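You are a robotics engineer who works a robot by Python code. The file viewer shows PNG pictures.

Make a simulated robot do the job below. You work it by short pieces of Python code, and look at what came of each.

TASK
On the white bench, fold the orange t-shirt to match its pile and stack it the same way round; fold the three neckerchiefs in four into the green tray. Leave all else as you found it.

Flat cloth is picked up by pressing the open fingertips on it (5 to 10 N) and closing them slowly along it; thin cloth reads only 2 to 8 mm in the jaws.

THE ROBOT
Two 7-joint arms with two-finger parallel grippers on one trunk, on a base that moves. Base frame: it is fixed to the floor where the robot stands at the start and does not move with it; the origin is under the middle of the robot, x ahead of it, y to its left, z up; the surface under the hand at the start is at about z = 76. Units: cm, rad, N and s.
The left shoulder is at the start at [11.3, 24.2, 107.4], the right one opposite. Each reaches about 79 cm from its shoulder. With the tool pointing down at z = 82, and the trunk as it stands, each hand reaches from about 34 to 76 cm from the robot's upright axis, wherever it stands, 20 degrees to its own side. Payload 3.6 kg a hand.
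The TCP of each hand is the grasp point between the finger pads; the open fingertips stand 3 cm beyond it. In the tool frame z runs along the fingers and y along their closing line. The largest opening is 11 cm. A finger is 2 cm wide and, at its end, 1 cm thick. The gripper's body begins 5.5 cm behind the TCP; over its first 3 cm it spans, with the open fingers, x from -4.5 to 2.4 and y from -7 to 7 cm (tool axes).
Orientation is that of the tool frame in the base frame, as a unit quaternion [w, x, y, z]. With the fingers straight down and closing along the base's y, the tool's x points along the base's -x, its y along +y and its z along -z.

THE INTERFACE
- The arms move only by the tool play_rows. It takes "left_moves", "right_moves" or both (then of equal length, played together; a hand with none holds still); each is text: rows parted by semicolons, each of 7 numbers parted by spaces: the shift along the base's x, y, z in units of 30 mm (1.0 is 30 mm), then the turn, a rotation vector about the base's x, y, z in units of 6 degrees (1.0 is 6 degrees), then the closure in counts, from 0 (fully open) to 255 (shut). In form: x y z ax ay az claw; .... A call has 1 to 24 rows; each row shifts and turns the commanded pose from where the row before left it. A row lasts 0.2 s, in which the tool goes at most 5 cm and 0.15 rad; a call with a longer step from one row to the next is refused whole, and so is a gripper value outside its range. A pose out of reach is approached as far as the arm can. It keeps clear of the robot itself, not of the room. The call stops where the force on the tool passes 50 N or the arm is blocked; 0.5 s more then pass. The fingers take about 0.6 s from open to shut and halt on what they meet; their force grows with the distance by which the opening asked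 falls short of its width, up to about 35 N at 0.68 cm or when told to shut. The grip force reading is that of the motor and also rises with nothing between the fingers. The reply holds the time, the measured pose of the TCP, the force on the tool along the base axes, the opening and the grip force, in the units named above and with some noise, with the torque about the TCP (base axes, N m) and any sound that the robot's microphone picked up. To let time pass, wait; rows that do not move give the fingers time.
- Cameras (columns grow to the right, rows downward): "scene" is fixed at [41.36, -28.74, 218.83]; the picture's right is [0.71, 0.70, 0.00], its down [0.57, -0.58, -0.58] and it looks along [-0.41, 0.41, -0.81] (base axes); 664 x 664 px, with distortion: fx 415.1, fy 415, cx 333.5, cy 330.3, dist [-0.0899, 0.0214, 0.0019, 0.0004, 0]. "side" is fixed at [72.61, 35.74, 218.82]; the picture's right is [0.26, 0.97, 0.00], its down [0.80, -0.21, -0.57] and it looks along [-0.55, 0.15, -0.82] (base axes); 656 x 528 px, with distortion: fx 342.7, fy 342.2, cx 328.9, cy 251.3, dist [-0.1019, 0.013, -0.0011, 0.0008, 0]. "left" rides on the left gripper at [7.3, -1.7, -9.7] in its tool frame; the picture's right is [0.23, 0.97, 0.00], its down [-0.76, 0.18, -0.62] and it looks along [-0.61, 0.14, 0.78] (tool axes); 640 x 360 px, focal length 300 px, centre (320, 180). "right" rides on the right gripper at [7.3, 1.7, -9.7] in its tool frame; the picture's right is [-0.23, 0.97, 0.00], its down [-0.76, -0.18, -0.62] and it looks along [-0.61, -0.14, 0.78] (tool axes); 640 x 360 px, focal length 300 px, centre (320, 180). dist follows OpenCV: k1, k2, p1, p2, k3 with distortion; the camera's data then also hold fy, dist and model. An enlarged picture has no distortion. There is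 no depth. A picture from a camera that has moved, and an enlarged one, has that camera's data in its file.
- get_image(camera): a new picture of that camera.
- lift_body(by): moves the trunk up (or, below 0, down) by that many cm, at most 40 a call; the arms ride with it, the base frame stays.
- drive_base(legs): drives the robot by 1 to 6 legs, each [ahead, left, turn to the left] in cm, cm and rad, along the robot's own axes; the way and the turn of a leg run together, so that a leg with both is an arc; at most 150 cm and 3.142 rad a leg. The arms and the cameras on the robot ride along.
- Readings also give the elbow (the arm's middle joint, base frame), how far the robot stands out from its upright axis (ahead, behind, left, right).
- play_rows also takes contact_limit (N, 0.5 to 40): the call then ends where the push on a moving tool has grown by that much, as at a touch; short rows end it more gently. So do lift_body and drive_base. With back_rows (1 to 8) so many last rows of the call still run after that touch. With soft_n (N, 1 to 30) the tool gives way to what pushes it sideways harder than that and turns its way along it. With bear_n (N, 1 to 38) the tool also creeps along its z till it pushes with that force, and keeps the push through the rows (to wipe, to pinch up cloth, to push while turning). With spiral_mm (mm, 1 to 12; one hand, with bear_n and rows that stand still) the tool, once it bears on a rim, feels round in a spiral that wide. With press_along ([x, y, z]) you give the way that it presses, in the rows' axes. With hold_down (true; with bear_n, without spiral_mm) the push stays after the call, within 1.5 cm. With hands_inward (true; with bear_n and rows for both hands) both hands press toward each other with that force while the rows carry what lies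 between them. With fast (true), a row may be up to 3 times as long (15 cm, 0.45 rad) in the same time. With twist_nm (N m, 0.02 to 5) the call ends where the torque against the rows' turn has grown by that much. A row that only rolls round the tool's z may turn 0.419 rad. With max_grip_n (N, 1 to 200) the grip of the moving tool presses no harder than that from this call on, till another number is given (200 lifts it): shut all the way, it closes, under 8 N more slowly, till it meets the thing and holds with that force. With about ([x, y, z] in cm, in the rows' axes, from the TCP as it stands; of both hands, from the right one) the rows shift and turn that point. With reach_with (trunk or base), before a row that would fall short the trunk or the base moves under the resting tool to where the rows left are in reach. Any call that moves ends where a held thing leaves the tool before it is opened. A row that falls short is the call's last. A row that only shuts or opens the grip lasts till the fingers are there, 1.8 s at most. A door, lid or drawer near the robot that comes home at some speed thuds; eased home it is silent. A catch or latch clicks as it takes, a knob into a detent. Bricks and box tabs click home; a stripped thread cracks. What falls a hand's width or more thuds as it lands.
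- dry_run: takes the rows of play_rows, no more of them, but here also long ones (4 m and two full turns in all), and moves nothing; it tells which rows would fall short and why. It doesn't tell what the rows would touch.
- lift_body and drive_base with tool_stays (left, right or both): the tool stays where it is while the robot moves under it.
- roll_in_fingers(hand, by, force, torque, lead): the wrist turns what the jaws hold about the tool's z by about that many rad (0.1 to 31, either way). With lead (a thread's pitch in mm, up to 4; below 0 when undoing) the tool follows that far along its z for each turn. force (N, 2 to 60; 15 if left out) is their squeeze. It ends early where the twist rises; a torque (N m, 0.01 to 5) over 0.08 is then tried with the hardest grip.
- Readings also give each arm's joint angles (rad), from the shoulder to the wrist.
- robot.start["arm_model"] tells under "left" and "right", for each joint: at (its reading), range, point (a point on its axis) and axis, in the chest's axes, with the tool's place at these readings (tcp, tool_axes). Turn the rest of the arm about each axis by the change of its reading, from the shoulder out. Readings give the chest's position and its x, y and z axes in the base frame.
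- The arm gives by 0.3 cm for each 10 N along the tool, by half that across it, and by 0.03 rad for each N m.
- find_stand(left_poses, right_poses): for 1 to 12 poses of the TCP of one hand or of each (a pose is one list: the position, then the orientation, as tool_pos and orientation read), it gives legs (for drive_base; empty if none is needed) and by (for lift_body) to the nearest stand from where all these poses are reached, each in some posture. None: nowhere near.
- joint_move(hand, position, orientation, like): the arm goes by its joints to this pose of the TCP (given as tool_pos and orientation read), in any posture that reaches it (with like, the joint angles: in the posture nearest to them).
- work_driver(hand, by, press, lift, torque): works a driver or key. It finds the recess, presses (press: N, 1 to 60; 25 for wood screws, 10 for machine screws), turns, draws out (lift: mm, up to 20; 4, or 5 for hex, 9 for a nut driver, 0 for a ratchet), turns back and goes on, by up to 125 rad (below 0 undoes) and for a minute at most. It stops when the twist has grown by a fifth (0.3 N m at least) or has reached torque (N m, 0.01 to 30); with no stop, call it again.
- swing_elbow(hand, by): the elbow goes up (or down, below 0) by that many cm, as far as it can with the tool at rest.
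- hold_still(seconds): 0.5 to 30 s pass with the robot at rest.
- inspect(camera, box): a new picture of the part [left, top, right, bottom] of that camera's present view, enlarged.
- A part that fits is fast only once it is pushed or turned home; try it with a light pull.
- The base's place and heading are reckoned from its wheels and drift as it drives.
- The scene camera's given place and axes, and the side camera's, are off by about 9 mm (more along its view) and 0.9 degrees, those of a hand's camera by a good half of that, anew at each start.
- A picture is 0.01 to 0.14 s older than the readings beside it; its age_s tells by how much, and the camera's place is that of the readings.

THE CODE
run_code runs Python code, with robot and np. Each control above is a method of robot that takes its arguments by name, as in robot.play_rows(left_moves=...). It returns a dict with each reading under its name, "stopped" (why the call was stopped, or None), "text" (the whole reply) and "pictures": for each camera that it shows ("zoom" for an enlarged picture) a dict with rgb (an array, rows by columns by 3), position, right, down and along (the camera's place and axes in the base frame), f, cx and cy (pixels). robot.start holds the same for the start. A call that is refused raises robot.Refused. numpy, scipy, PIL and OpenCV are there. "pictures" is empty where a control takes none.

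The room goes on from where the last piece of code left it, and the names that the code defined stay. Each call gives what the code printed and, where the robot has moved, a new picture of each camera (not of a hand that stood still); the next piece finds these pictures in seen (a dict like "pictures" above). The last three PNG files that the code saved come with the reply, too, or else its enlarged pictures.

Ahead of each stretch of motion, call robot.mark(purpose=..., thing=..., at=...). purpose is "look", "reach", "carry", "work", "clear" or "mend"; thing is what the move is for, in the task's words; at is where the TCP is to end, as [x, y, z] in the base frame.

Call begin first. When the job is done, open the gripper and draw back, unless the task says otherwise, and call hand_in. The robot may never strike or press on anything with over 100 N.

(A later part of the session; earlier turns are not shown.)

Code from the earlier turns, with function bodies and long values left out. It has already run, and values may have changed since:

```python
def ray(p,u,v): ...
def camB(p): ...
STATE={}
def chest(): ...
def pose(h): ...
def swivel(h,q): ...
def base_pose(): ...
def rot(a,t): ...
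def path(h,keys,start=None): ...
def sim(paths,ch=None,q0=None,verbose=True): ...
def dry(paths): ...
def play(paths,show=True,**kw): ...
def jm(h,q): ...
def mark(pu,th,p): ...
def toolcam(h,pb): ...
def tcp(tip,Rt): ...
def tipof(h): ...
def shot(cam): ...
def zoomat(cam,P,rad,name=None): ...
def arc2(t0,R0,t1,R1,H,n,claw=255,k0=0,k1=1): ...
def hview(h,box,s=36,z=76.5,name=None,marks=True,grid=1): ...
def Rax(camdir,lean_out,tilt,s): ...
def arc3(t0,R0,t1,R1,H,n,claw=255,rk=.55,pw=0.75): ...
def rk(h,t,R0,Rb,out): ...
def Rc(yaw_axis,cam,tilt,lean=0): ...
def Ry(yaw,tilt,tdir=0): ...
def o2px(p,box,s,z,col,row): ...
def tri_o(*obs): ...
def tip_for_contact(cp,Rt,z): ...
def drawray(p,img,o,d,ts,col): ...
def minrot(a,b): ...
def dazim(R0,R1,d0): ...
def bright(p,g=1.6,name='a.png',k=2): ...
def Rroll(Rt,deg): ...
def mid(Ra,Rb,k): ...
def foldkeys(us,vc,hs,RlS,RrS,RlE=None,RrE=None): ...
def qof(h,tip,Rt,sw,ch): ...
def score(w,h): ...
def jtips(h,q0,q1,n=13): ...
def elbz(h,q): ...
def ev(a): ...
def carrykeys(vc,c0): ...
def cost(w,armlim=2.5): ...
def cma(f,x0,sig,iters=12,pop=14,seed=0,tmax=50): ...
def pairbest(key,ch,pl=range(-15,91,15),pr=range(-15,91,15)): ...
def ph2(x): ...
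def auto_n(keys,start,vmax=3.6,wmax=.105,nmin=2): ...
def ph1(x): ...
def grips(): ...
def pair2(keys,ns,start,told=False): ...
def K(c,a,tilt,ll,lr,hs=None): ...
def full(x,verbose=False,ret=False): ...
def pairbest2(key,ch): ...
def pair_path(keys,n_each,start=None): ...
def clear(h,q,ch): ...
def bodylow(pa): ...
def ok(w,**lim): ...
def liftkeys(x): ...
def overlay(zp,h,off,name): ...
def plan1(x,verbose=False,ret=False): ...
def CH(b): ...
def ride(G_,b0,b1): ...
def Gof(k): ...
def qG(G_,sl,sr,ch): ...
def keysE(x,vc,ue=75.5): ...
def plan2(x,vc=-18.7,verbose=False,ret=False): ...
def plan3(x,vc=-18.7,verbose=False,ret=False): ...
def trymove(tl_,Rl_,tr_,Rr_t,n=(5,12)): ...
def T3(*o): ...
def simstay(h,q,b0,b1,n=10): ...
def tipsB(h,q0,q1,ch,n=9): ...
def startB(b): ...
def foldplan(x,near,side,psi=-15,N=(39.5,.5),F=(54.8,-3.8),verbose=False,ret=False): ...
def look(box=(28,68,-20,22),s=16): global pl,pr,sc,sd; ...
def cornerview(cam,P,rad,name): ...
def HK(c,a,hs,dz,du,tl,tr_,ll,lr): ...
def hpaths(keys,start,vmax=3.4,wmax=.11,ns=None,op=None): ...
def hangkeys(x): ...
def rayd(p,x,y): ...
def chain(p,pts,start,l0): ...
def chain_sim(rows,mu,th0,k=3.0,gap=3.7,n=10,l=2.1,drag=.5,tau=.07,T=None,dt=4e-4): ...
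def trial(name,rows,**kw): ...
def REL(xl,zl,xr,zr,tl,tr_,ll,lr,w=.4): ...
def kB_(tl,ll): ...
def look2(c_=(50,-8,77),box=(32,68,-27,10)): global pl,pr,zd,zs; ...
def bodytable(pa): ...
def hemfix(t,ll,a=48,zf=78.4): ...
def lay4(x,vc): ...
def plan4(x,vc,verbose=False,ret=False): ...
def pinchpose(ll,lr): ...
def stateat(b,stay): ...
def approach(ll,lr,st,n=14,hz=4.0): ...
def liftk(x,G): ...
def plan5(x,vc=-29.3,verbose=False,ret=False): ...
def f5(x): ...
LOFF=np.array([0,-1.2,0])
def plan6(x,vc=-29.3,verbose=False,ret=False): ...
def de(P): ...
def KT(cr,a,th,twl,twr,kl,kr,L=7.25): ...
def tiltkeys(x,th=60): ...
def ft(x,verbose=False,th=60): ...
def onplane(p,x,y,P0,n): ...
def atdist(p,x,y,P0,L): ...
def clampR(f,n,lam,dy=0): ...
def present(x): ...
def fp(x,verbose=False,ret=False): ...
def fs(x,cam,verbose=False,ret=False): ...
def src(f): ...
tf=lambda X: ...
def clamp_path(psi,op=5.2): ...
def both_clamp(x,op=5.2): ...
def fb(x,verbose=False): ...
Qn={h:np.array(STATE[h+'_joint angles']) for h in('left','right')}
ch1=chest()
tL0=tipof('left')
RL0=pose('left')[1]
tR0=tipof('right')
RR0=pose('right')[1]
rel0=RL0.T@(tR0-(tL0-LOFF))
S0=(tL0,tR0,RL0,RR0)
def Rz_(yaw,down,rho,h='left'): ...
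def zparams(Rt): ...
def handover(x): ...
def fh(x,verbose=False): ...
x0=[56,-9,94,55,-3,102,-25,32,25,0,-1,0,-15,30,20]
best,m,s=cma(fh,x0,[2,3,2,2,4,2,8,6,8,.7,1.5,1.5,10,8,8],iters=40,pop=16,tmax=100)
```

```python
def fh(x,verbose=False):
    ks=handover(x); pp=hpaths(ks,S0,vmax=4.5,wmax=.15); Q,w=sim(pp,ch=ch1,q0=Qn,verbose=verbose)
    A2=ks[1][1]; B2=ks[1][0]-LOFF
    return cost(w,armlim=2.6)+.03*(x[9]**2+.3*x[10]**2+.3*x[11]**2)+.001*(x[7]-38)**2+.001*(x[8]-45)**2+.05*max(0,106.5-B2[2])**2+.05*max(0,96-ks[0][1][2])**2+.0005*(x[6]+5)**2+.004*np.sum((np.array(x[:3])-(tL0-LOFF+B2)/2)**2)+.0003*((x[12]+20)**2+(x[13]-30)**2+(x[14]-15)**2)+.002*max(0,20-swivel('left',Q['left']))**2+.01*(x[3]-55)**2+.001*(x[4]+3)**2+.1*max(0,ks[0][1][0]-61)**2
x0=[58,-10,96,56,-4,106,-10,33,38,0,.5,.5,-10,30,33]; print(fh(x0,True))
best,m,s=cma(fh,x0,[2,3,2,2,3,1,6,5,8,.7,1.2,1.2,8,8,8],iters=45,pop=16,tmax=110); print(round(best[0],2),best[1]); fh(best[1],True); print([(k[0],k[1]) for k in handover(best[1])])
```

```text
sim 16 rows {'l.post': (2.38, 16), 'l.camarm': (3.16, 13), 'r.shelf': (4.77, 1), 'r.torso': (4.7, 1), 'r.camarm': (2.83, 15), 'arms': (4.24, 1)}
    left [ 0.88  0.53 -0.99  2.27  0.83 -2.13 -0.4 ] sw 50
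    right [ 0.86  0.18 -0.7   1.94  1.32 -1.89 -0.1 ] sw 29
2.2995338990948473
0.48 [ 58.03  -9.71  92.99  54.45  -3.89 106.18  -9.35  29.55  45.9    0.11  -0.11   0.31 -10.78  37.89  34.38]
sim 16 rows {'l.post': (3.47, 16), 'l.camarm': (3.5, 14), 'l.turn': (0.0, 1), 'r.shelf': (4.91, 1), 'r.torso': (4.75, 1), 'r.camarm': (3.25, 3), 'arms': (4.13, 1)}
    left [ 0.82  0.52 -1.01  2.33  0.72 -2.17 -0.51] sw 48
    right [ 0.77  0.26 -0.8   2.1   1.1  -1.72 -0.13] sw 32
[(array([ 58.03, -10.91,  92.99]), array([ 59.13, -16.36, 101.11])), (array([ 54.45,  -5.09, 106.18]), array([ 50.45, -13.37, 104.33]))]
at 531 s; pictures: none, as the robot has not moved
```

```python
XO=best[1].copy(); pp=hpaths(handover(XO),S0,vmax=3.2,wmax=.125); Q,w=sim(pp)
ds=[round(float(np.linalg.norm(a[0]+3*a[1][:,2]-LOFF-b[0]-3*b[1][:,2])),1) for a,b in zip(pp['left'],pp['right'])]; print(ds); t_=dry(pp)
if ok(w) and max(ds)<11.1:
    mark('mend','yellow neckerchief',pp['left'][-1][0]); r=play(pp)
    zs=zoomat('scene',[55,-8,98],17); bright(zs,1.1,'s.png',2); zd=zoomat('side',[55,-8,98],17); bright(zd,1.2,'d.png',2); pl=shot('left'); pr=shot('right')
```

```text
sim 20 rows {'l.post': (3.52, 20), 'l.camarm': (3.5, 17), 'r.shelf': (4.84, 1), 'r.torso': (4.61, 1), 'r.camarm': (3.25, 4), 'arms': (4.07, 1)}
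    left [ 0.82  0.52 -1.01  2.33  0.72 -2.17 -0.52] sw 47
    right [ 0.77  0.26 -0.8   2.1   1.1  -1.72 -0.13] sw 32
[10.6, 10.3, 10.1, 10.0, 10.0, 10.1, 10.2, 10.3, 10.5, 10.5, 10.5, 10.5, 10.4, 10.3, 10.2, 10.1, 10.0, 10.0, 10.0, 10.2, 10.5]
dry: every row is in reach
   left joints allow a turn about the tool's z of : [3.665, -2.443]
   right joints allow a turn about the tool's z of : [2.094, -4.712]
l tcp [ 51.52  -5.13 107.39] z [ 0.85 -0.17 -0.5 ] y [ 0.21 -0.76  0.61] open 0.23 grip 27.9 F [ -6.39 -18.42  -6.3 ] 
    q [ 0.8   0.51 -0.99  2.34  0.71 -2.14 -0.55] elb [ 35.  24. 104.] camarm 3.9
r tcp [ 48.75 -14.09 106.55] z [ 0.61  0.49 -0.63] y [-0.77  0.16 -0.62] open 0.22 grip 35.1 F [ 7.68 18.22  6.1 ] 
    q [ 0.76  0.25 -0.8   2.1   1.08 -1.68 -0.14] elb [ 23. -42. 102.] camarm 3.4
at 536 s; pictures: scene, right, left, side, s.png, d.png
```

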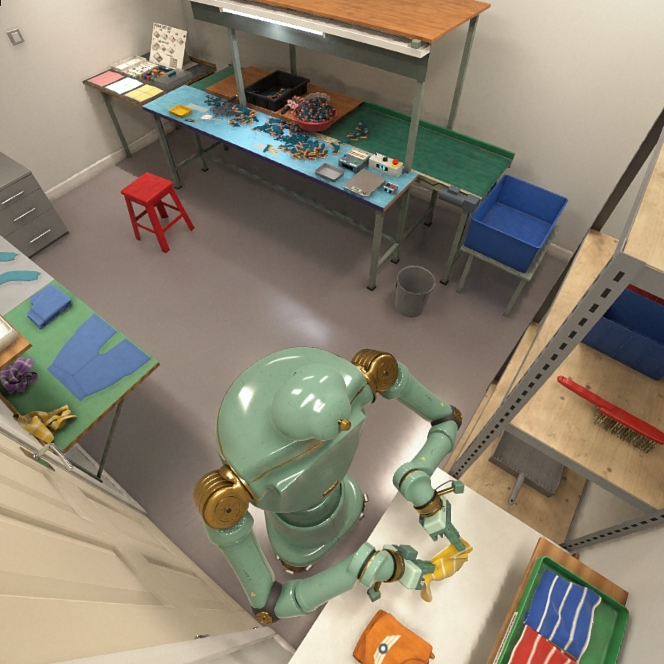

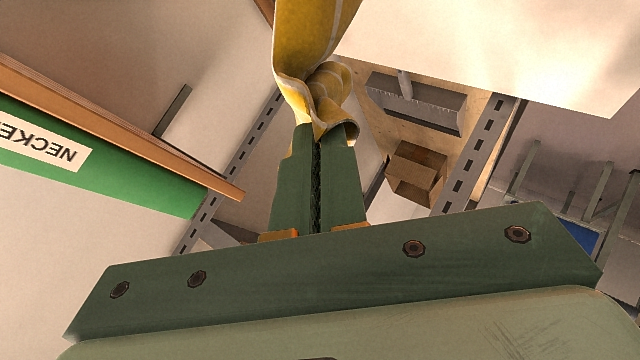

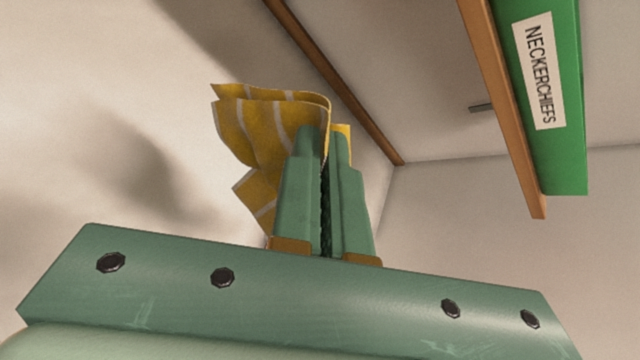

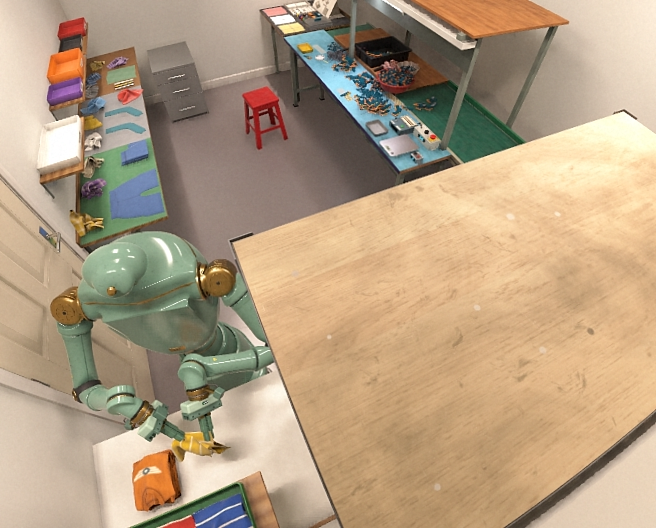

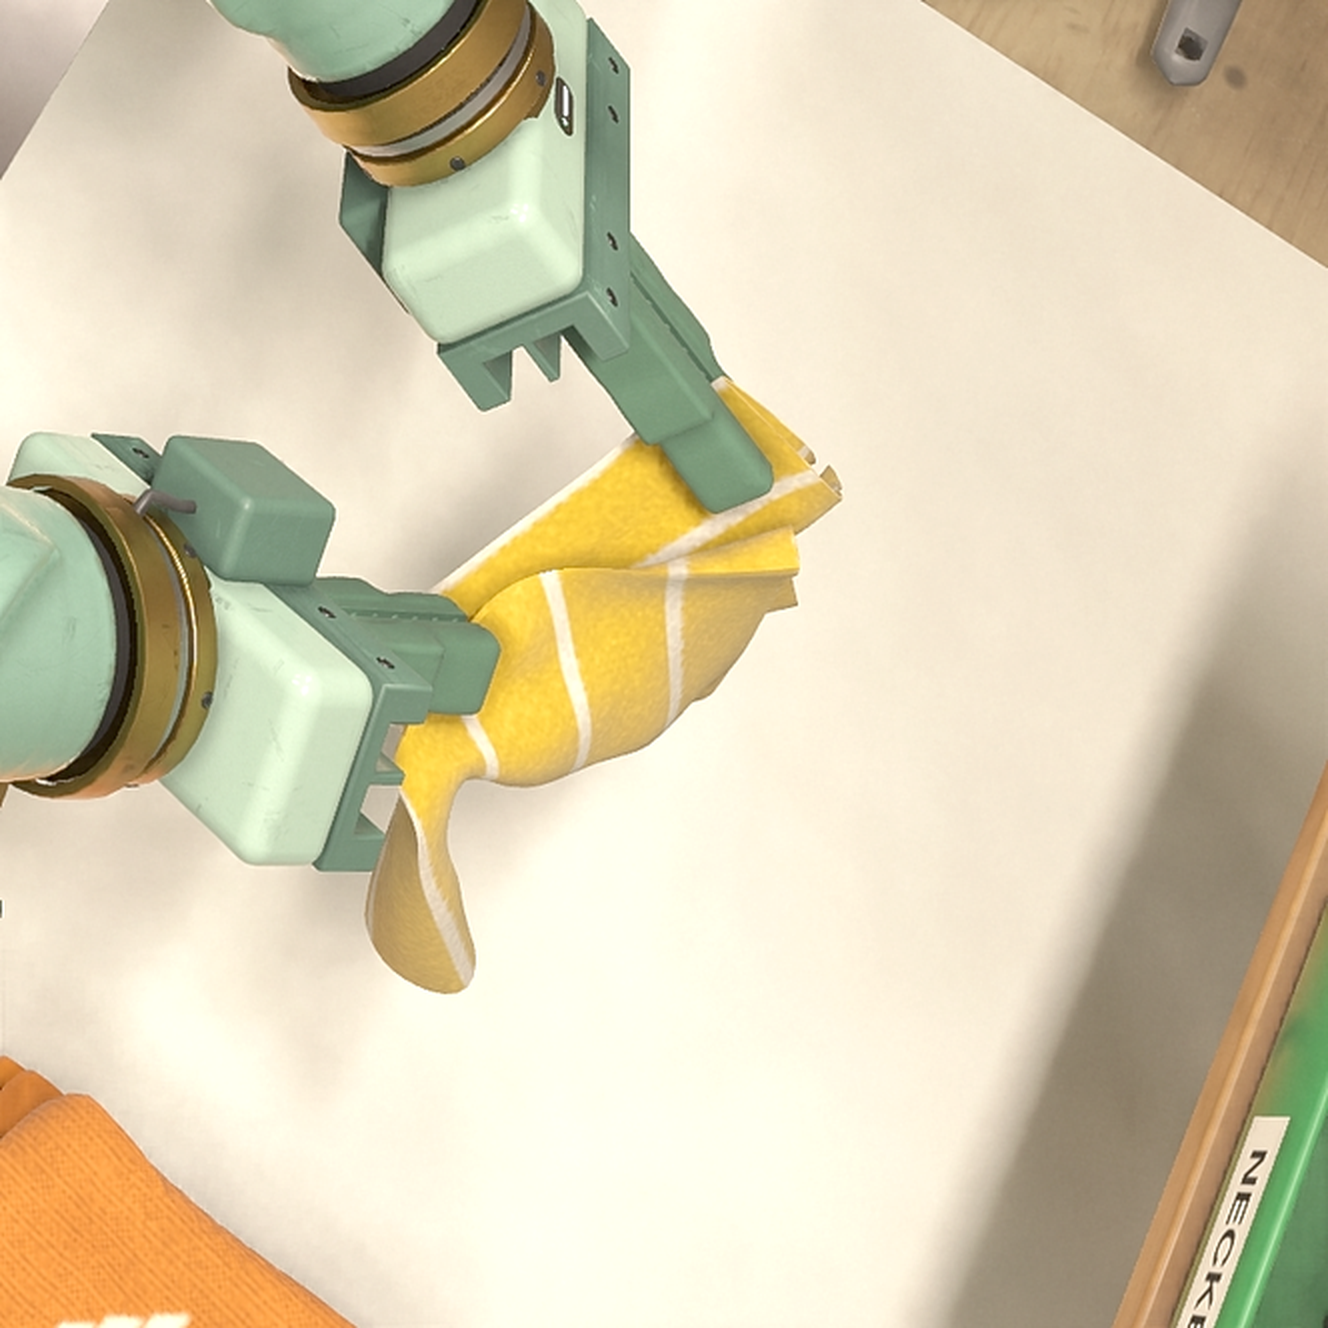

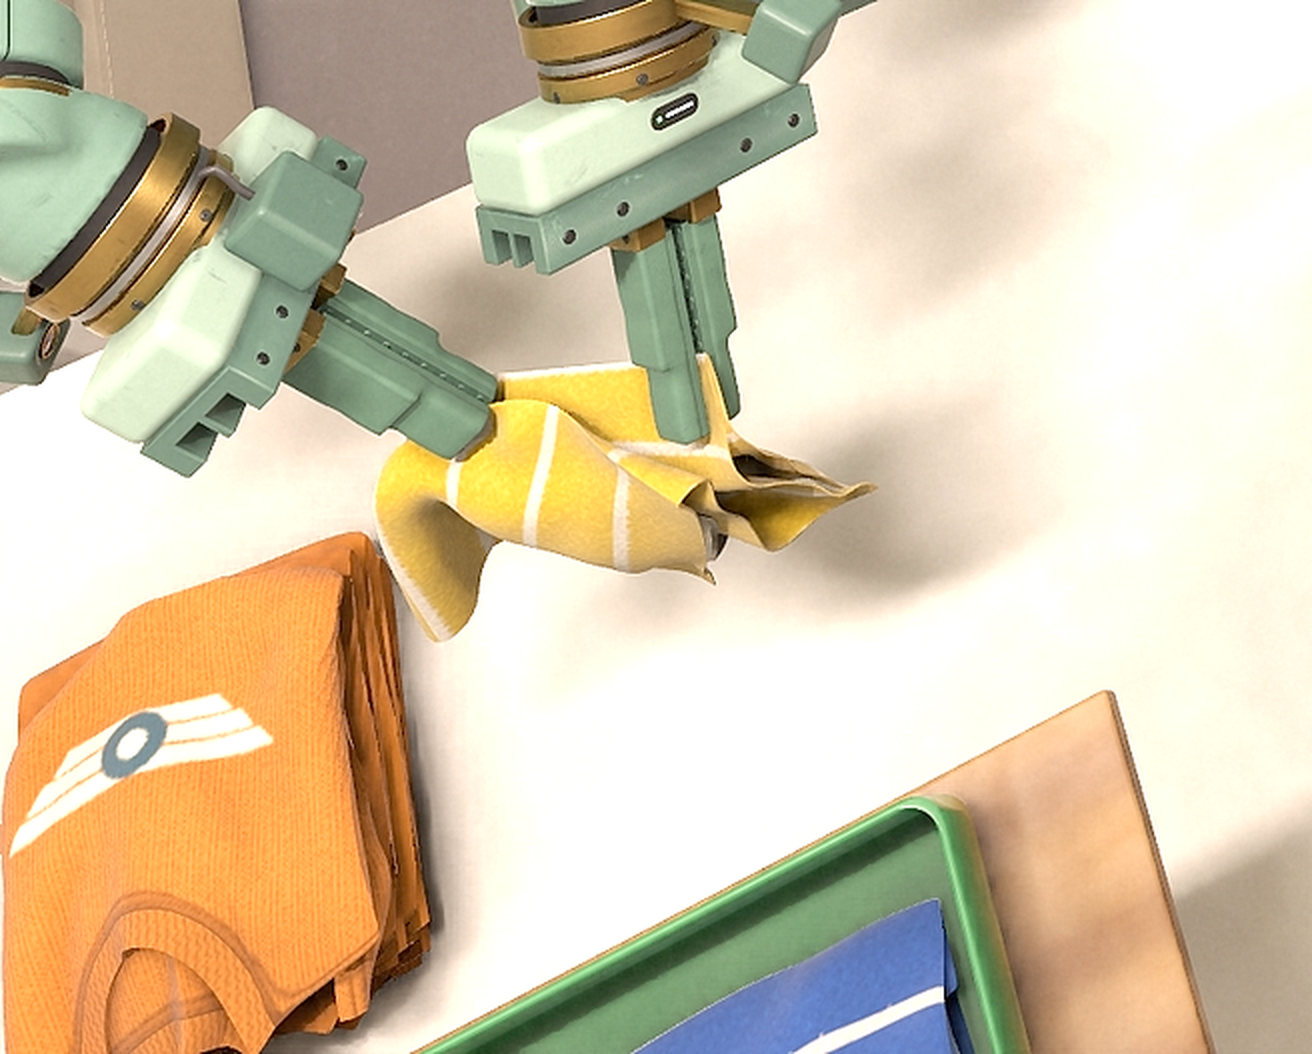

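```python
pR,RR=pose('right'); pL,RL=pose('left'); tR=tipof('right'); tL=tipof('left'); dF=np.array([7.7,18.2,6.1]); dF/=np.linalg.norm(dF)
p1=pR+dF*2.2+[0,0,-1.0]
RLh=Rz_(-11,28,56)
paR=path('right',[(3,p1,None,None),(2,None,None,2.4),(1,None,None,2.6),(3,p1-RR[:,2]*3.5+[-1.5,-2.5,-1],None,3.),(2,p1-RR[:,2]*4.5+[-3,-6,-3.5],None,3.5)])
paL=path('left',[(6,None,None,None),(5,tcp(tL+[1.5,-1,4.5],RLh),RLh,None)])
Q,w=sim({'left':paL,'right':paR})
if ok(w):
    mark('clear','yellow neckerchief',paR[-1][0]); r=play({'left':paL,'right':paR})
    zs=zoomat('scene',[55,-6,97],17); bright(zs,1.1,'s.png',2); zd=zoomat('side',[55,-6,97],17); bright(zd,1.2,'d.png',2); pl=shot('left'); pr=shot('right'); bright(pr,1.4,'b.png',2)
```

```text
sim 11 rows {'l.post': (1.2, 11), 'l.camarm': (3.88, 6), 'r.wall': (1.9, 11), 'r.camarm': (3.17, 9), 'arms': (1.91, 6)}
    left [ 0.93  0.47 -0.97  2.31  0.84 -2.24 -0.69] sw 48
    right [ 0.62  0.48 -0.69  2.31  1.17 -1.64 -0.18] sw 37
NOT OK {'l.post': (1.2, 11), 'r.wall': (1.9, 11)}
at 536 s; pictures: none, as the robot has not moved
```

```python
bestc=None
for dl_,rl_ in(([0,-1.5,2.5],(-11,28,50)),([0,-3,3],(-8,30,50)),([-1,-2,3],(-5,30,52)),([0,-3,3],(-3,32,55))):
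  for dr_ in([-3,-2.5,-3],[-3.5,-2,-4.5]):
    RLh=Rz_(*rl_); RRw=rot([0,0,1],np.radians(-8))@RR
    paR=path('right',[(3,p1,None,None),(2,None,None,2.4),(1,None,None,2.6),(2,p1-RR[:,2]*2.8+[-1,-1,-.6],None,3.),(3,p1-RR[:,2]*4+dr_,RRw,3.5)])
    paL=path('left',[(7,None,None,None),(4,tcp(tL+dl_,RLh),RLh,None)])
    Q,w=sim({'left':paL,'right':paR},verbose=False); c_=cost(w,armlim=1.9); print(dl_,rl_,dr_,round(c_,2),w['l.post'],w['r.wall'],w['arms'],w['l.camarm'],w['r.camarm'])
    if bestc is None or c_<bestc[0]: bestc=(c_,paL,paR,w)
```

```text
[0, -1.5, 2.5] (-11, 28, 50) [-3, -2.5, -3] 1.51 (2.65, 11) (6.39, 11) (1.91, 6) (3.88, 7) (2.71, 11)
[0, -1.5, 2.5] (-11, 28, 50) [-3.5, -2, -4.5] 1.27 (2.65, 11) (6.64, 10) (1.91, 6) (3.88, 7) (2.86, 10)
[0, -3, 3] (-8, 30, 50) [-3, -2.5, -3] 0.83 (3.3, 10) (6.39, 11) (1.91, 6) (3.88, 7) (2.71, 11)
[0, -3, 3] (-8, 30, 50) [-3.5, -2, -4.5] 0.59 (3.3, 10) (6.64, 10) (1.91, 6) (3.88, 7) (2.86, 10)
[-1, -2, 3] (-5, 30, 52) [-3, -2.5, -3] 0.79 (3.66, 9) (6.39, 11) (1.91, 6) (3.86, 9) (2.71, 11)
[-1, -2, 3] (-5, 30, 52) [-3.5, -2, -4.5] 0.55 (3.66, 9) (6.64, 10) (1.91, 6) (3.86, 9) (2.86, 10)
[0, -3, 3] (-3, 32, 55) [-3, -2.5, -3] 0.79 (3.54, 9) (6.39, 11) (1.91, 6) (3.87, 8) (2.71, 11)
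[0, -3, 3] (-3, 32, 55) [-3.5, -2, -4.5] 0.55 (3.54, 9) (6.64, 10) (1.91, 6) (3.87, 8) (2.86, 10)
at 536 s; pictures: none, as the robot has not moved
```

```python
RLh=Rz_(-3,32,55); RRw=rot([0,0,1],np.radians(-4))@RR
paR=path('right',[(3,p1,None,None),(2,None,None,2.4),(1,None,None,2.6),(2,p1-RR[:,2]*2.8+[-1,-1,-.6],None,3.),(3,p1-RR[:,2]*4+[-3.5,-2.3,-4.5],RRw,3.5)])
paL=path('left',[(7,None,None,None),(4,tcp(tL+[0,-2.8,3],RLh),RLh,None)])
Q,w=sim({'left':paL,'right':paR})
if ok(w):
    mark('clear','yellow neckerchief',paR[-1][0]); r=play({'left':paL,'right':paR})
    zs=zoomat('scene',[55,-6,97],17); bright(zs,1.1,'s.png',2); zd=zoomat('side',[55,-6,97],17); bright(zd,1.2,'d.png',2); pl=shot('left'); pr=shot('right'); bright(pr,1.4,'b.png',2)
```

```text
sim 11 rows {'l.post': (3.54, 9), 'l.camarm': (3.87, 8), 'r.camarm': (3.05, 10), 'arms': (1.91, 6)}
    left [ 0.82  0.23 -0.92  2.22  0.88 -2.58 -0.53] sw 34
    right [ 0.6   0.36 -0.81  2.3   0.98 -1.71 -0.04] sw 31
   left joints allow a turn about the tool's z of : [3.142, -2.094]
   right joints allow a turn about the tool's z of : [1.745, -4.712]
l tcp [ 51.88  -7.8  110.79] z [ 0.86 -0.03 -0.52] y [ 0.26 -0.84  0.48] open 0.22 grip 27.8 F [ 1.05 -0.37 -0.2 ] 
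    q [ 0.82  0.23 -0.91  2.23  0.85 -2.58 -0.55] elb [ 35.  16. 103.] camarm 4.2
r tcp [ 43.54 -17.01 103.86] z [ 0.63  0.42 -0.65] y [-0.76  0.21 -0.61] open 3.51 grip 0.0 F [-0.08  0.11 -0.1 ] 
    q [ 0.61  0.37 -0.81  2.3   0.99 -1.75 -0.02] elb [ 18. -45. 100.] camarm 3.0
at 542 s; pictures: scene, right, left, side, s.png, d.png, b.png
```

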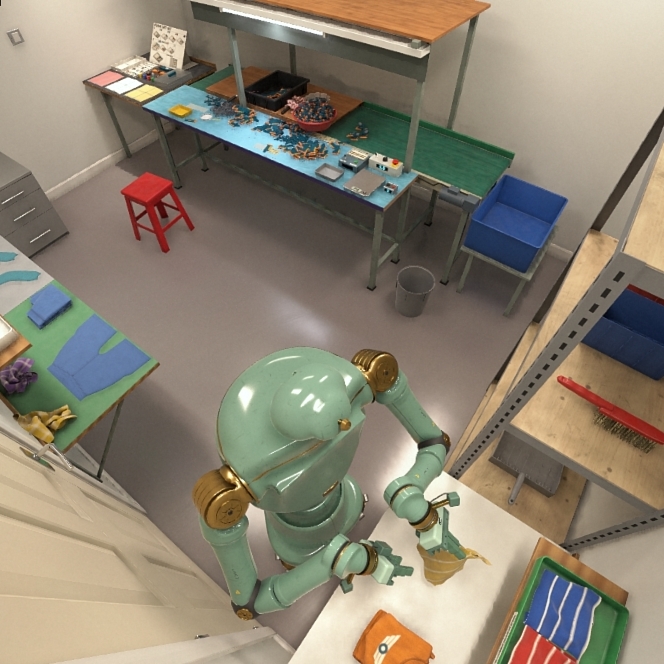

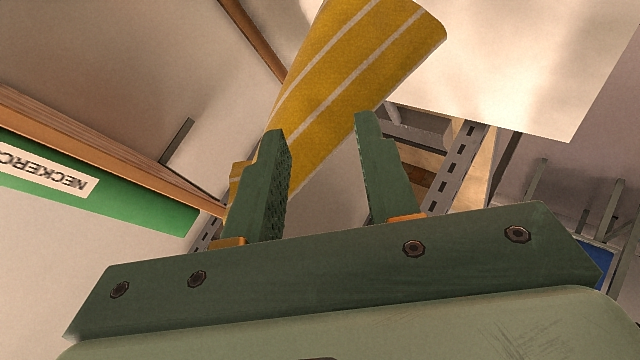

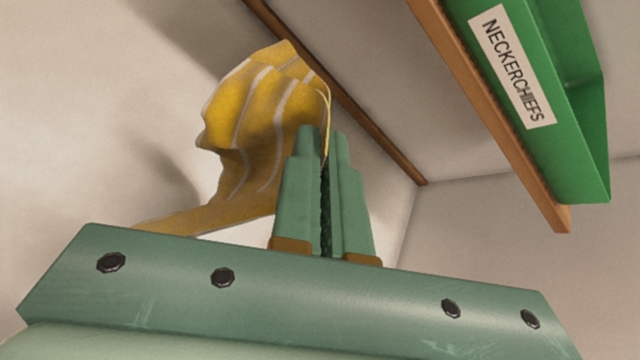

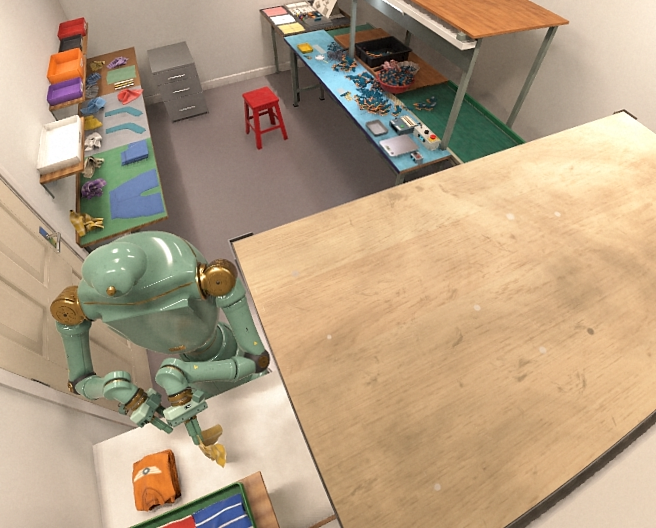

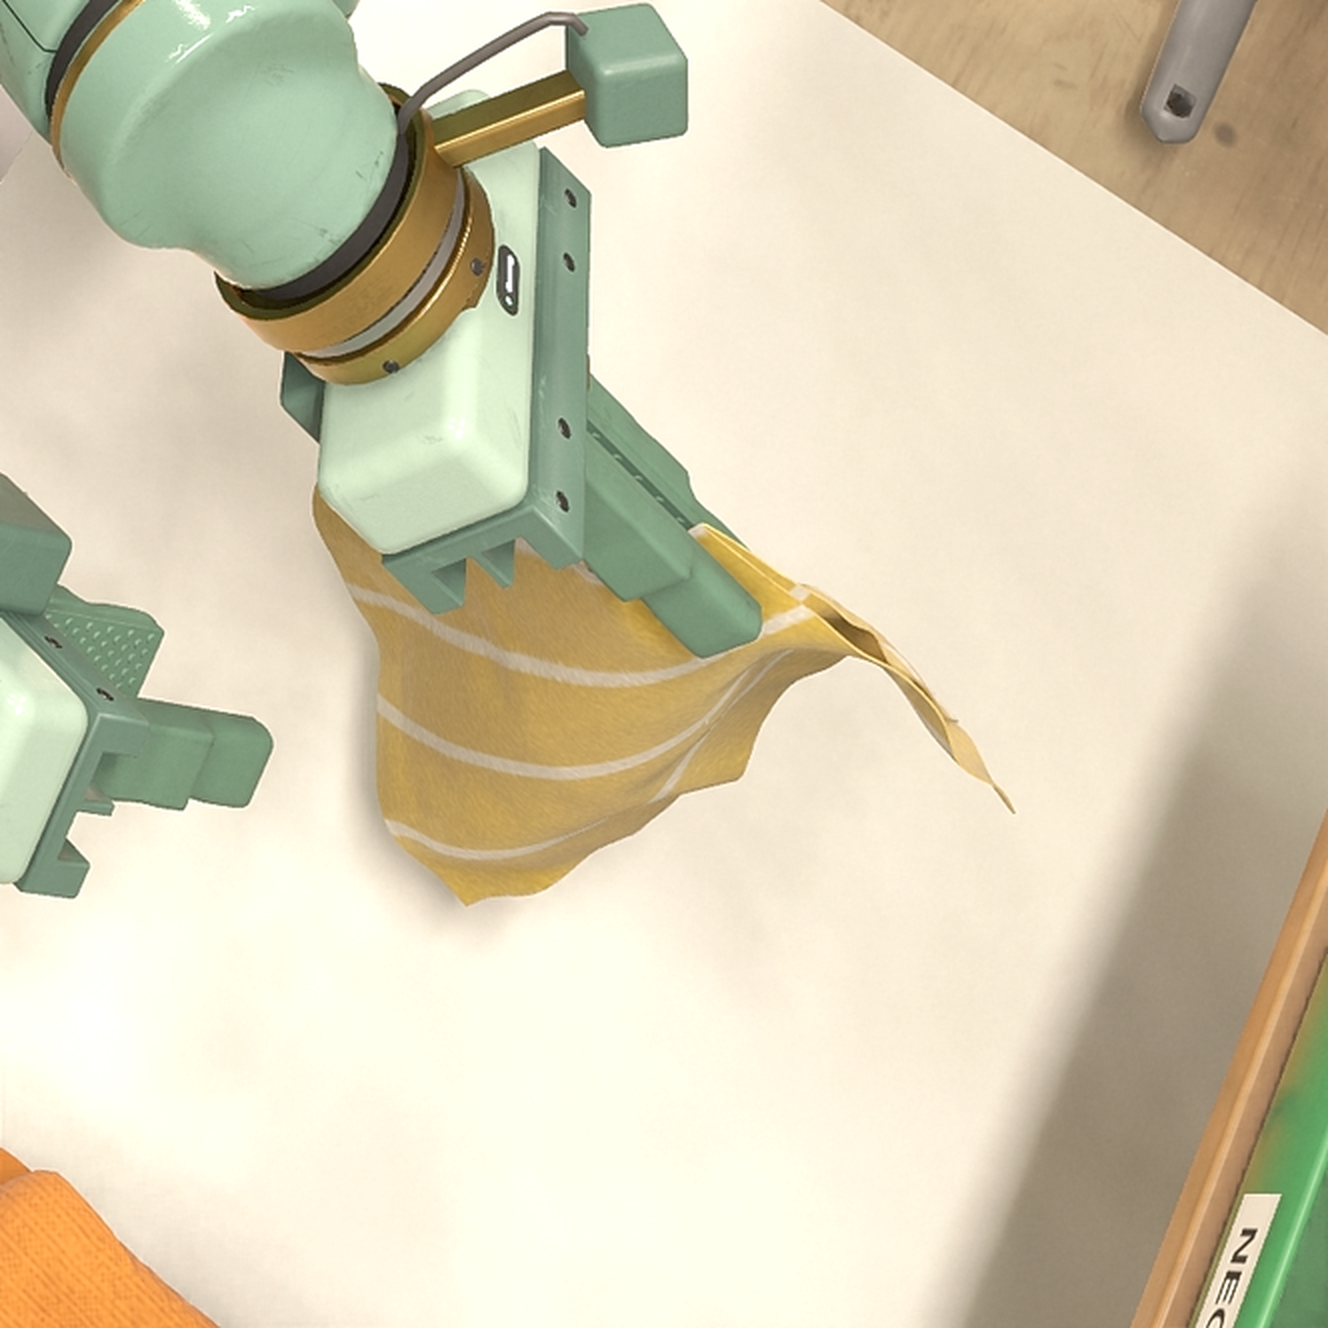

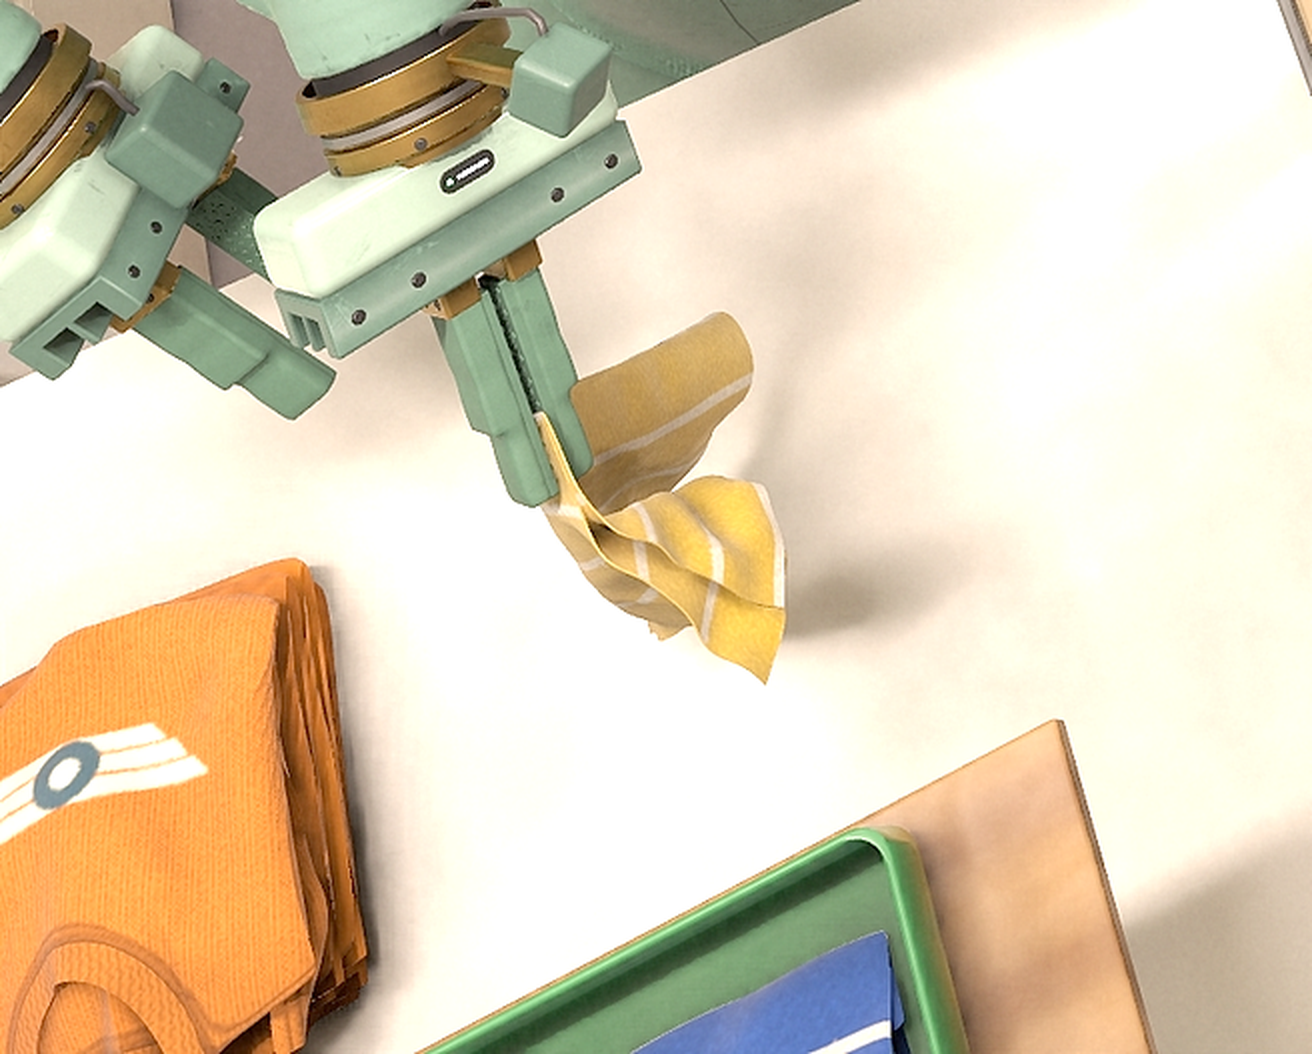

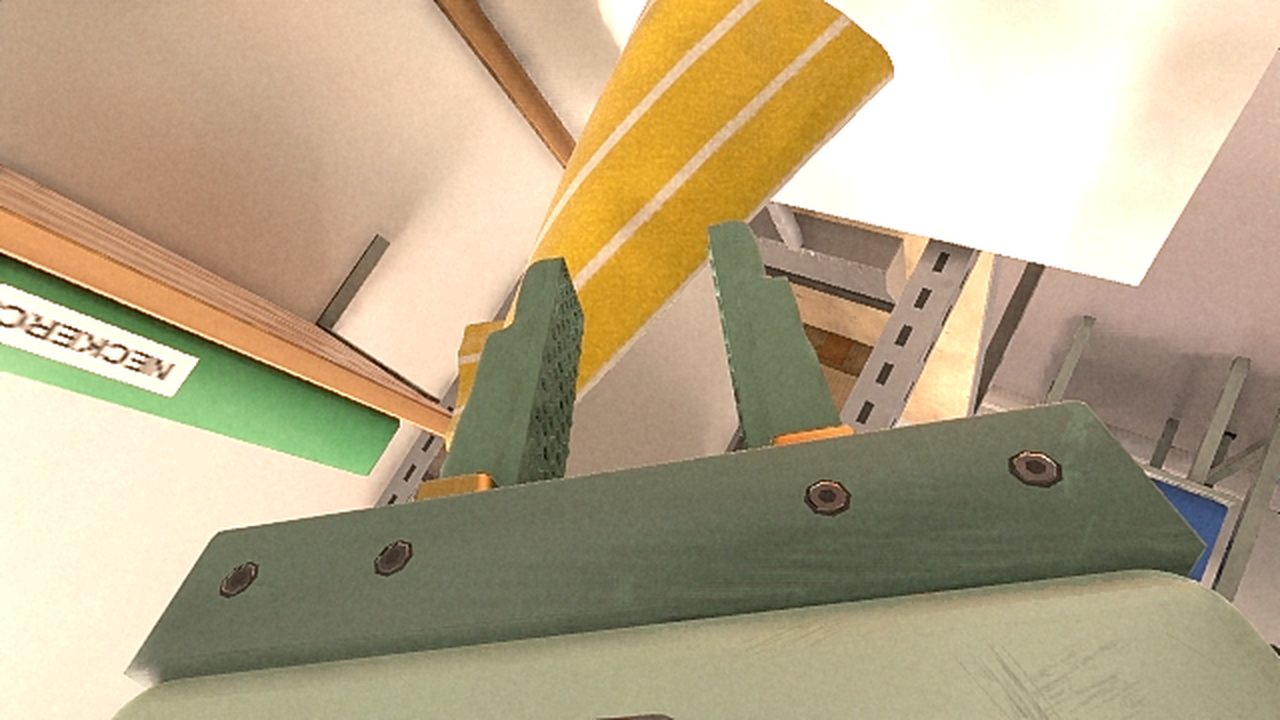

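```python
zr=camB(robot.inspect(camera='right',box=[310,0,480,96])['pictures']['zoom']); bright(zr,1.4,'b.png',2)
X,e=T3((pr,893,70),(zd,722,313)); print(X,e)
zd2=zoomat('side',X,7); bright(zd2,1.15,'d.png',2)
zl=camB(robot.inspect(camera='left',box=[110,130,330,254])['pictures']['zoom']); bright(zl,1.8,'a.png',2)
```

```text
[46.65 -5.58 85.86] [0.12, 0.12]
at 542 s; pictures: b.png, d.png, a.png
```

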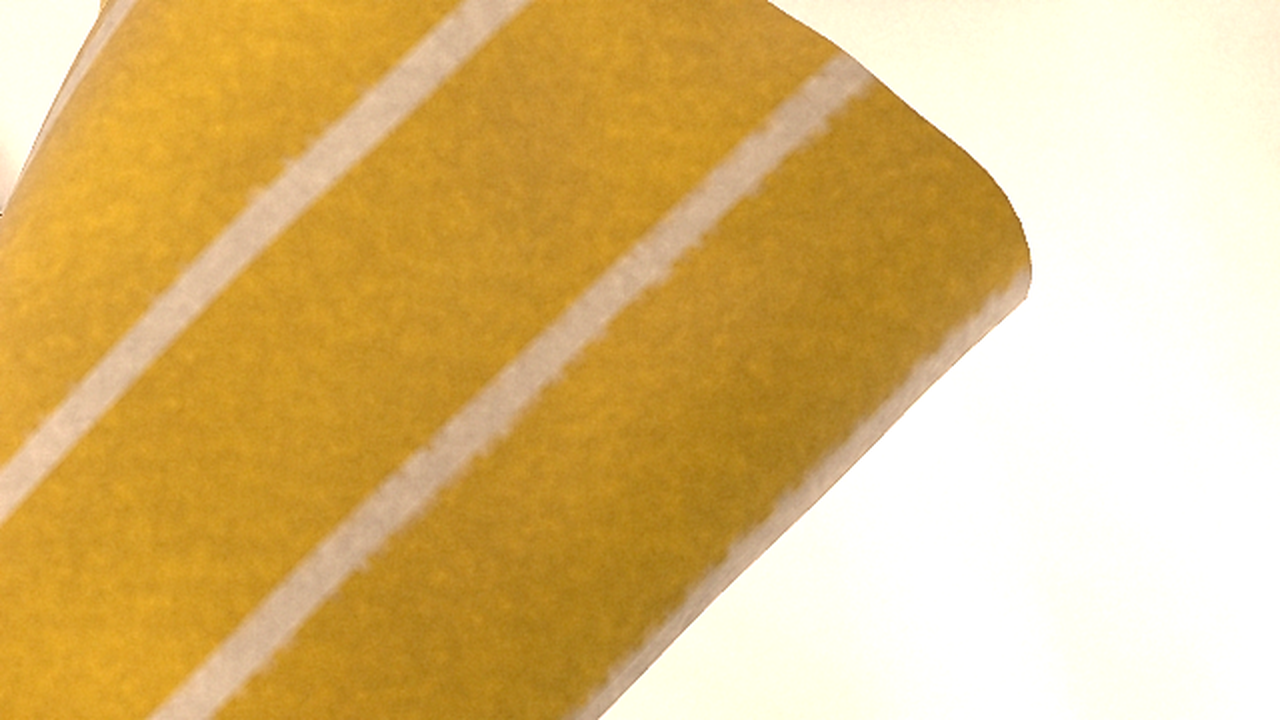

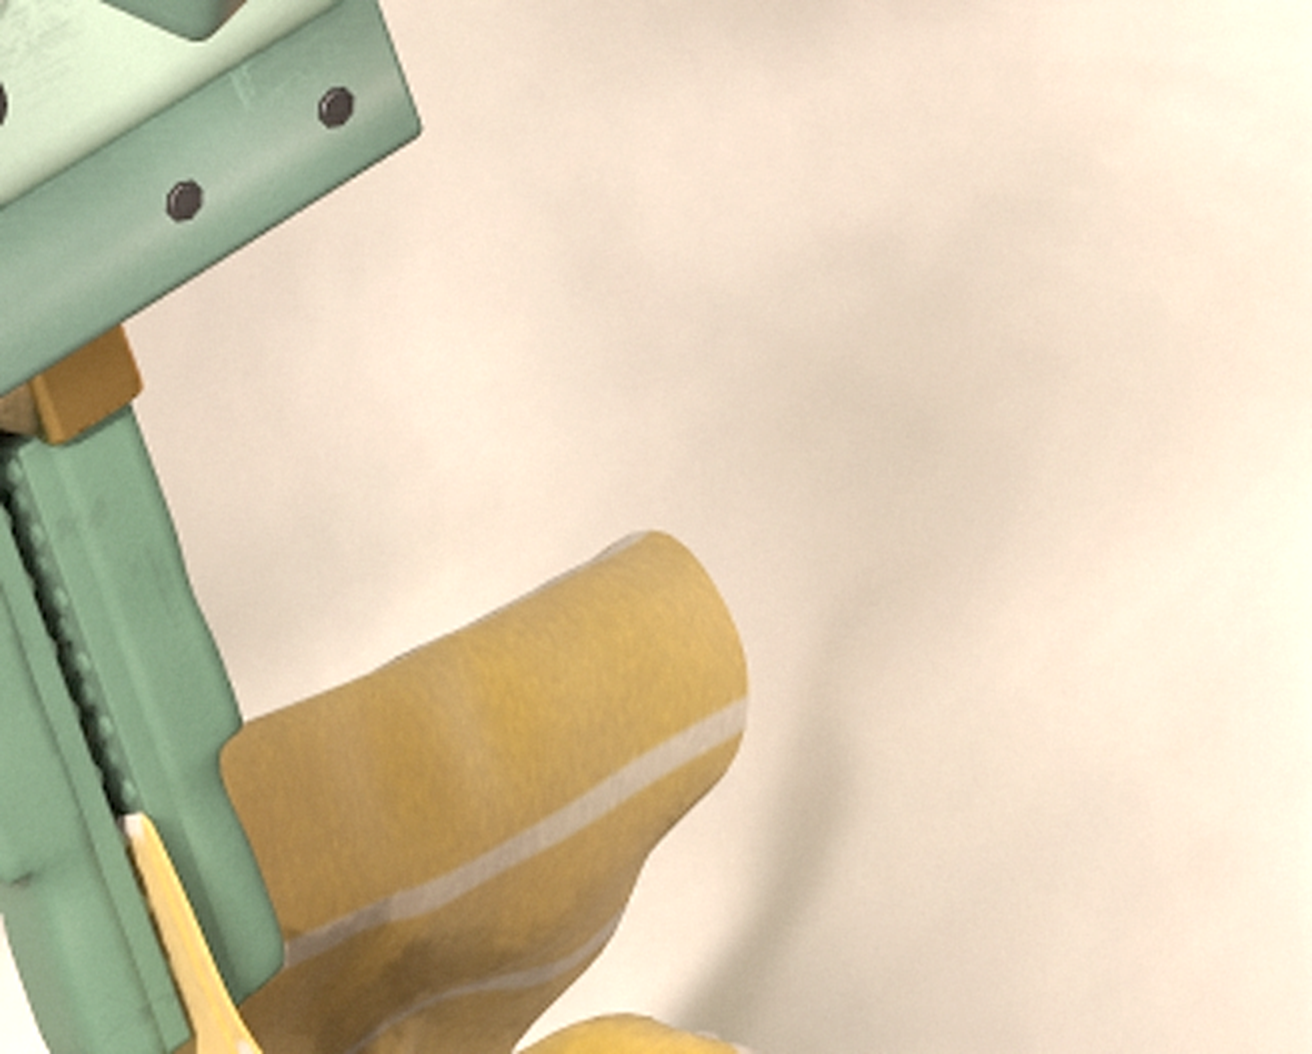

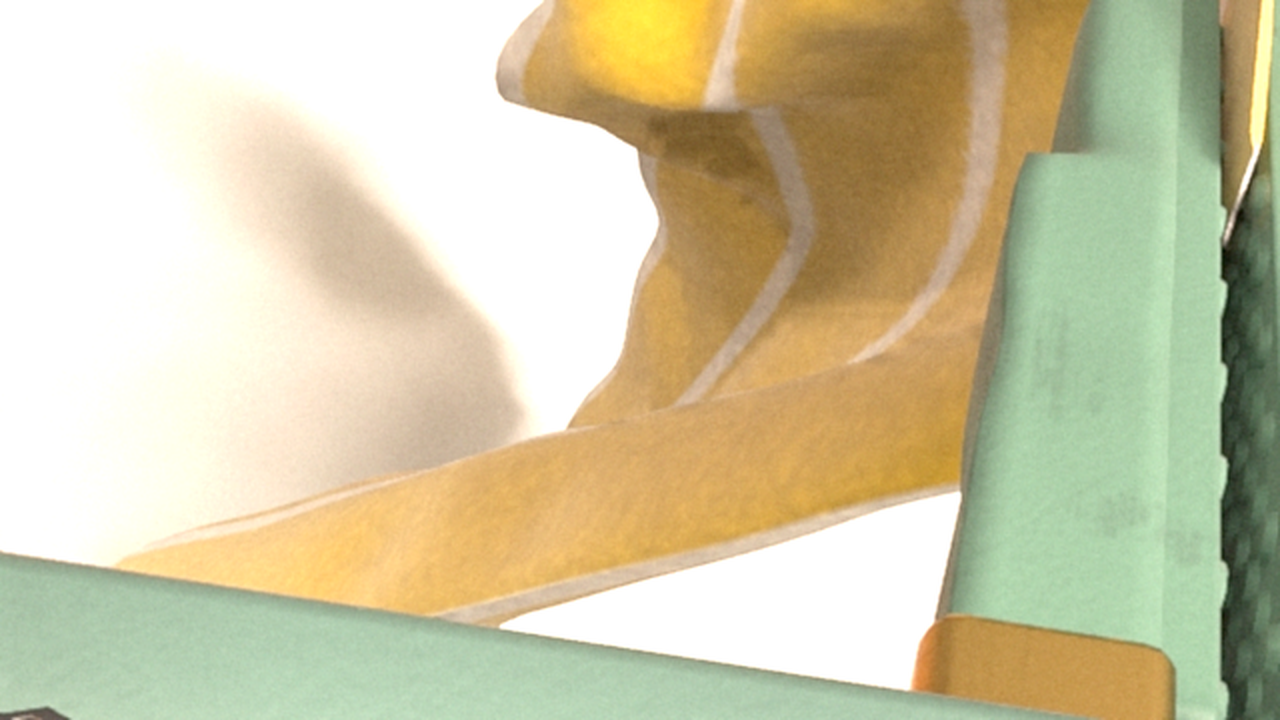

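```python
F4,e=T3((zr,1025,283),(zd2,632,538)); print('s4',F4,e)
F3,e=T3((zr,855,72),(zs,356,592)); print('s3',F3,e,np.linalg.norm(F3-F4))
print('s5',atdist(zd2,745,712,F4,3.0))
print('s2',atdist(zs,378,703,F3,3.25),' s6',atdist(zd2,612,930,atdist(zd2,745,712,F4,3.0)[0],3.2))
zl2=dict(zl); zl2['position']=zl['position']-LOFF
print('s5 via left',T3((zl2,118,565),(zd2,745,712)))
# fold direction
o1,d1=ray(zr,1025/2,283/2); o2,d2=ray(zr,590/2,712/2); n_=np.cross(d1,d2); n_/=np.linalg.norm(n_)
for x,y in((500,607),(400,657)): print('fold(side)',onplane(zd2,x,y,o1,n_).round(1))
for x,y in((470,607),(800,525)): print('fold(left)',onplane(zl2,x,y,o1,n_).round(1))
print('grip',tipof('left')-LOFF-2.3*pose('left')[1][:,2])
print('corner',T3((zs,468,905),(zd,662,638)))
```

```text
s4 [46.58 -5.7  86.21] [0.02, 0.02]
s3 [48.75 -7.65 85.39] [0.08, 0.08] 3.030478510070645
s5 (array([49.5, -4.8, 85.4]), array([49.5, -4.8, 85.4]))
s2 (array([ 50.6, -10.1,  86.5]), array([50.8, -9.6, 83.9]))  s6 (array([51.5, -7.3, 85.6]), array([51.5, -7.3, 85.6]))
s5 via left (array([49.03, -4.94, 83.83]), [0.27, 0.27])
fold(side) [48.  -6.4 91.9]
fold(side) [48.9 -6.9 95.9]
fold(left) [49.3 -6.9 97.1]
fold(left) [ 50.7  -7.8 103.3]
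grip [ 52.48  -6.62 110.43]
corner (array([ 56.32, -12.13,  79.69]), [0.14, 0.14])
at 542 s; pictures: none, as the robot has not moved
```

```python
Qn={h:np.array(STATE[h+'_joint angles']) for h in('left','right')}; ch1=chest(); bnow=base_pose()
tL0=tipof('left'); RL0=pose('left')[1]; tR0=tipof('right'); RR0=pose('right')[1]
fF=np.array([-.23,.12,-.965]); fF/=np.linalg.norm(fF); nF=np.array([.92,-.19,-.33]); nF-=fF*(nF@fF); nF/=np.linalg.norm(nF); print(nF)
def present2(x):
    u,v,z,yaw,lam,dy=x[:6]; Z=rot([0,0,1],np.radians(yaw)); tL=np.array([u,v,z]); B_=tL-LOFF+Z@(F4-(tL0-LOFF)); f=Z@fF; n=Z@nF; Rc_=clampR(f,n,lam,dy); tip=B_-f*1.5+n*2.2
    return tL,Z@RL0,tip,Rc_,B_
def fs2(x,verbose=False,ret=False):
    tL,RL_,tip,Rc_,B_=present2(x); qr=qof('right',tip-Rc_[:,2]*7,Rc_,x[6],ch1)
    if qr is None: return 1e4
    paL=path('left',[(8,tcp(tL,RL_),RL_,None)]); Q,w1=sim({'left':paL},ch=ch1,q0={'left':Qn['left'],'right':qr},verbose=verbose); w1=dict(w1); w1.pop('arms')
    Q2,w=sim({'right':path('right',[(3,tcp(tip,Rc_),Rc_,None)],(tcp(tip-Rc_[:,2]*7,Rc_),Rc_,0))},ch=ch1,q0={'left':Q['left'],'right':qr},verbose=verbose)
    if ret: return tL,RL_,tip,Rc_,qr,Q['left']
    return cost(w1)+cost(w,armlim=2.5)+.002*(x[4]+5)**2+.01*x[5]**2+.002*((x[0]-56)**2+(x[1]+8)**2)+max(0,108.3-x[2])**2+.0002*x[3]**2+max(0,x[0]-60)**2
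for x0 in([58,-8,109,15,0,0,15],[55,-12,109,0,0,0,15]):
    best,m,s=cma(fs2,x0,[2,3,1,8,6,4,12],iters=30,pop=16,tmax=50); print(round(best[0],2),best[1]); fs2(best[1],True); print(present2(best[1])[2])
```

```text
[ 0.95 -0.2  -0.25]
0.0 [ 56.75  -8.36 110.08   0.92  -4.63  -0.05  39.28]
sim 8 rows {'l.post': (4.67, 8), 'l.camarm': (4.18, 2)}
    left [ 0.89  0.23 -0.91  2.14  0.85 -2.52 -0.57] sw 36
sim 3 rows {'r.torso': (1.51, 1)}
    right [ 0.9  -0.11 -1.8   1.39  0.24 -1.95  2.51] sw 53
[51.3  -6.89 87.94]
0.0 [ 56.47  -8.41 108.31   0.44  -5.15   0.18  47.66]
sim 8 rows {'l.post': (4.03, 8), 'l.camarm': (4.07, 8)}
    left [ 0.88  0.27 -0.96  2.14  0.81 -2.45 -0.56] sw 39
sim 3 rows {'r.torso': (1.48, 1)}
    right [ 0.98 -0.16 -1.95  1.33  0.39 -1.97  2.66] sw 63
[51.03 -6.89 86.17]
at 542 s; pictures: none, as the robot has not moved
```

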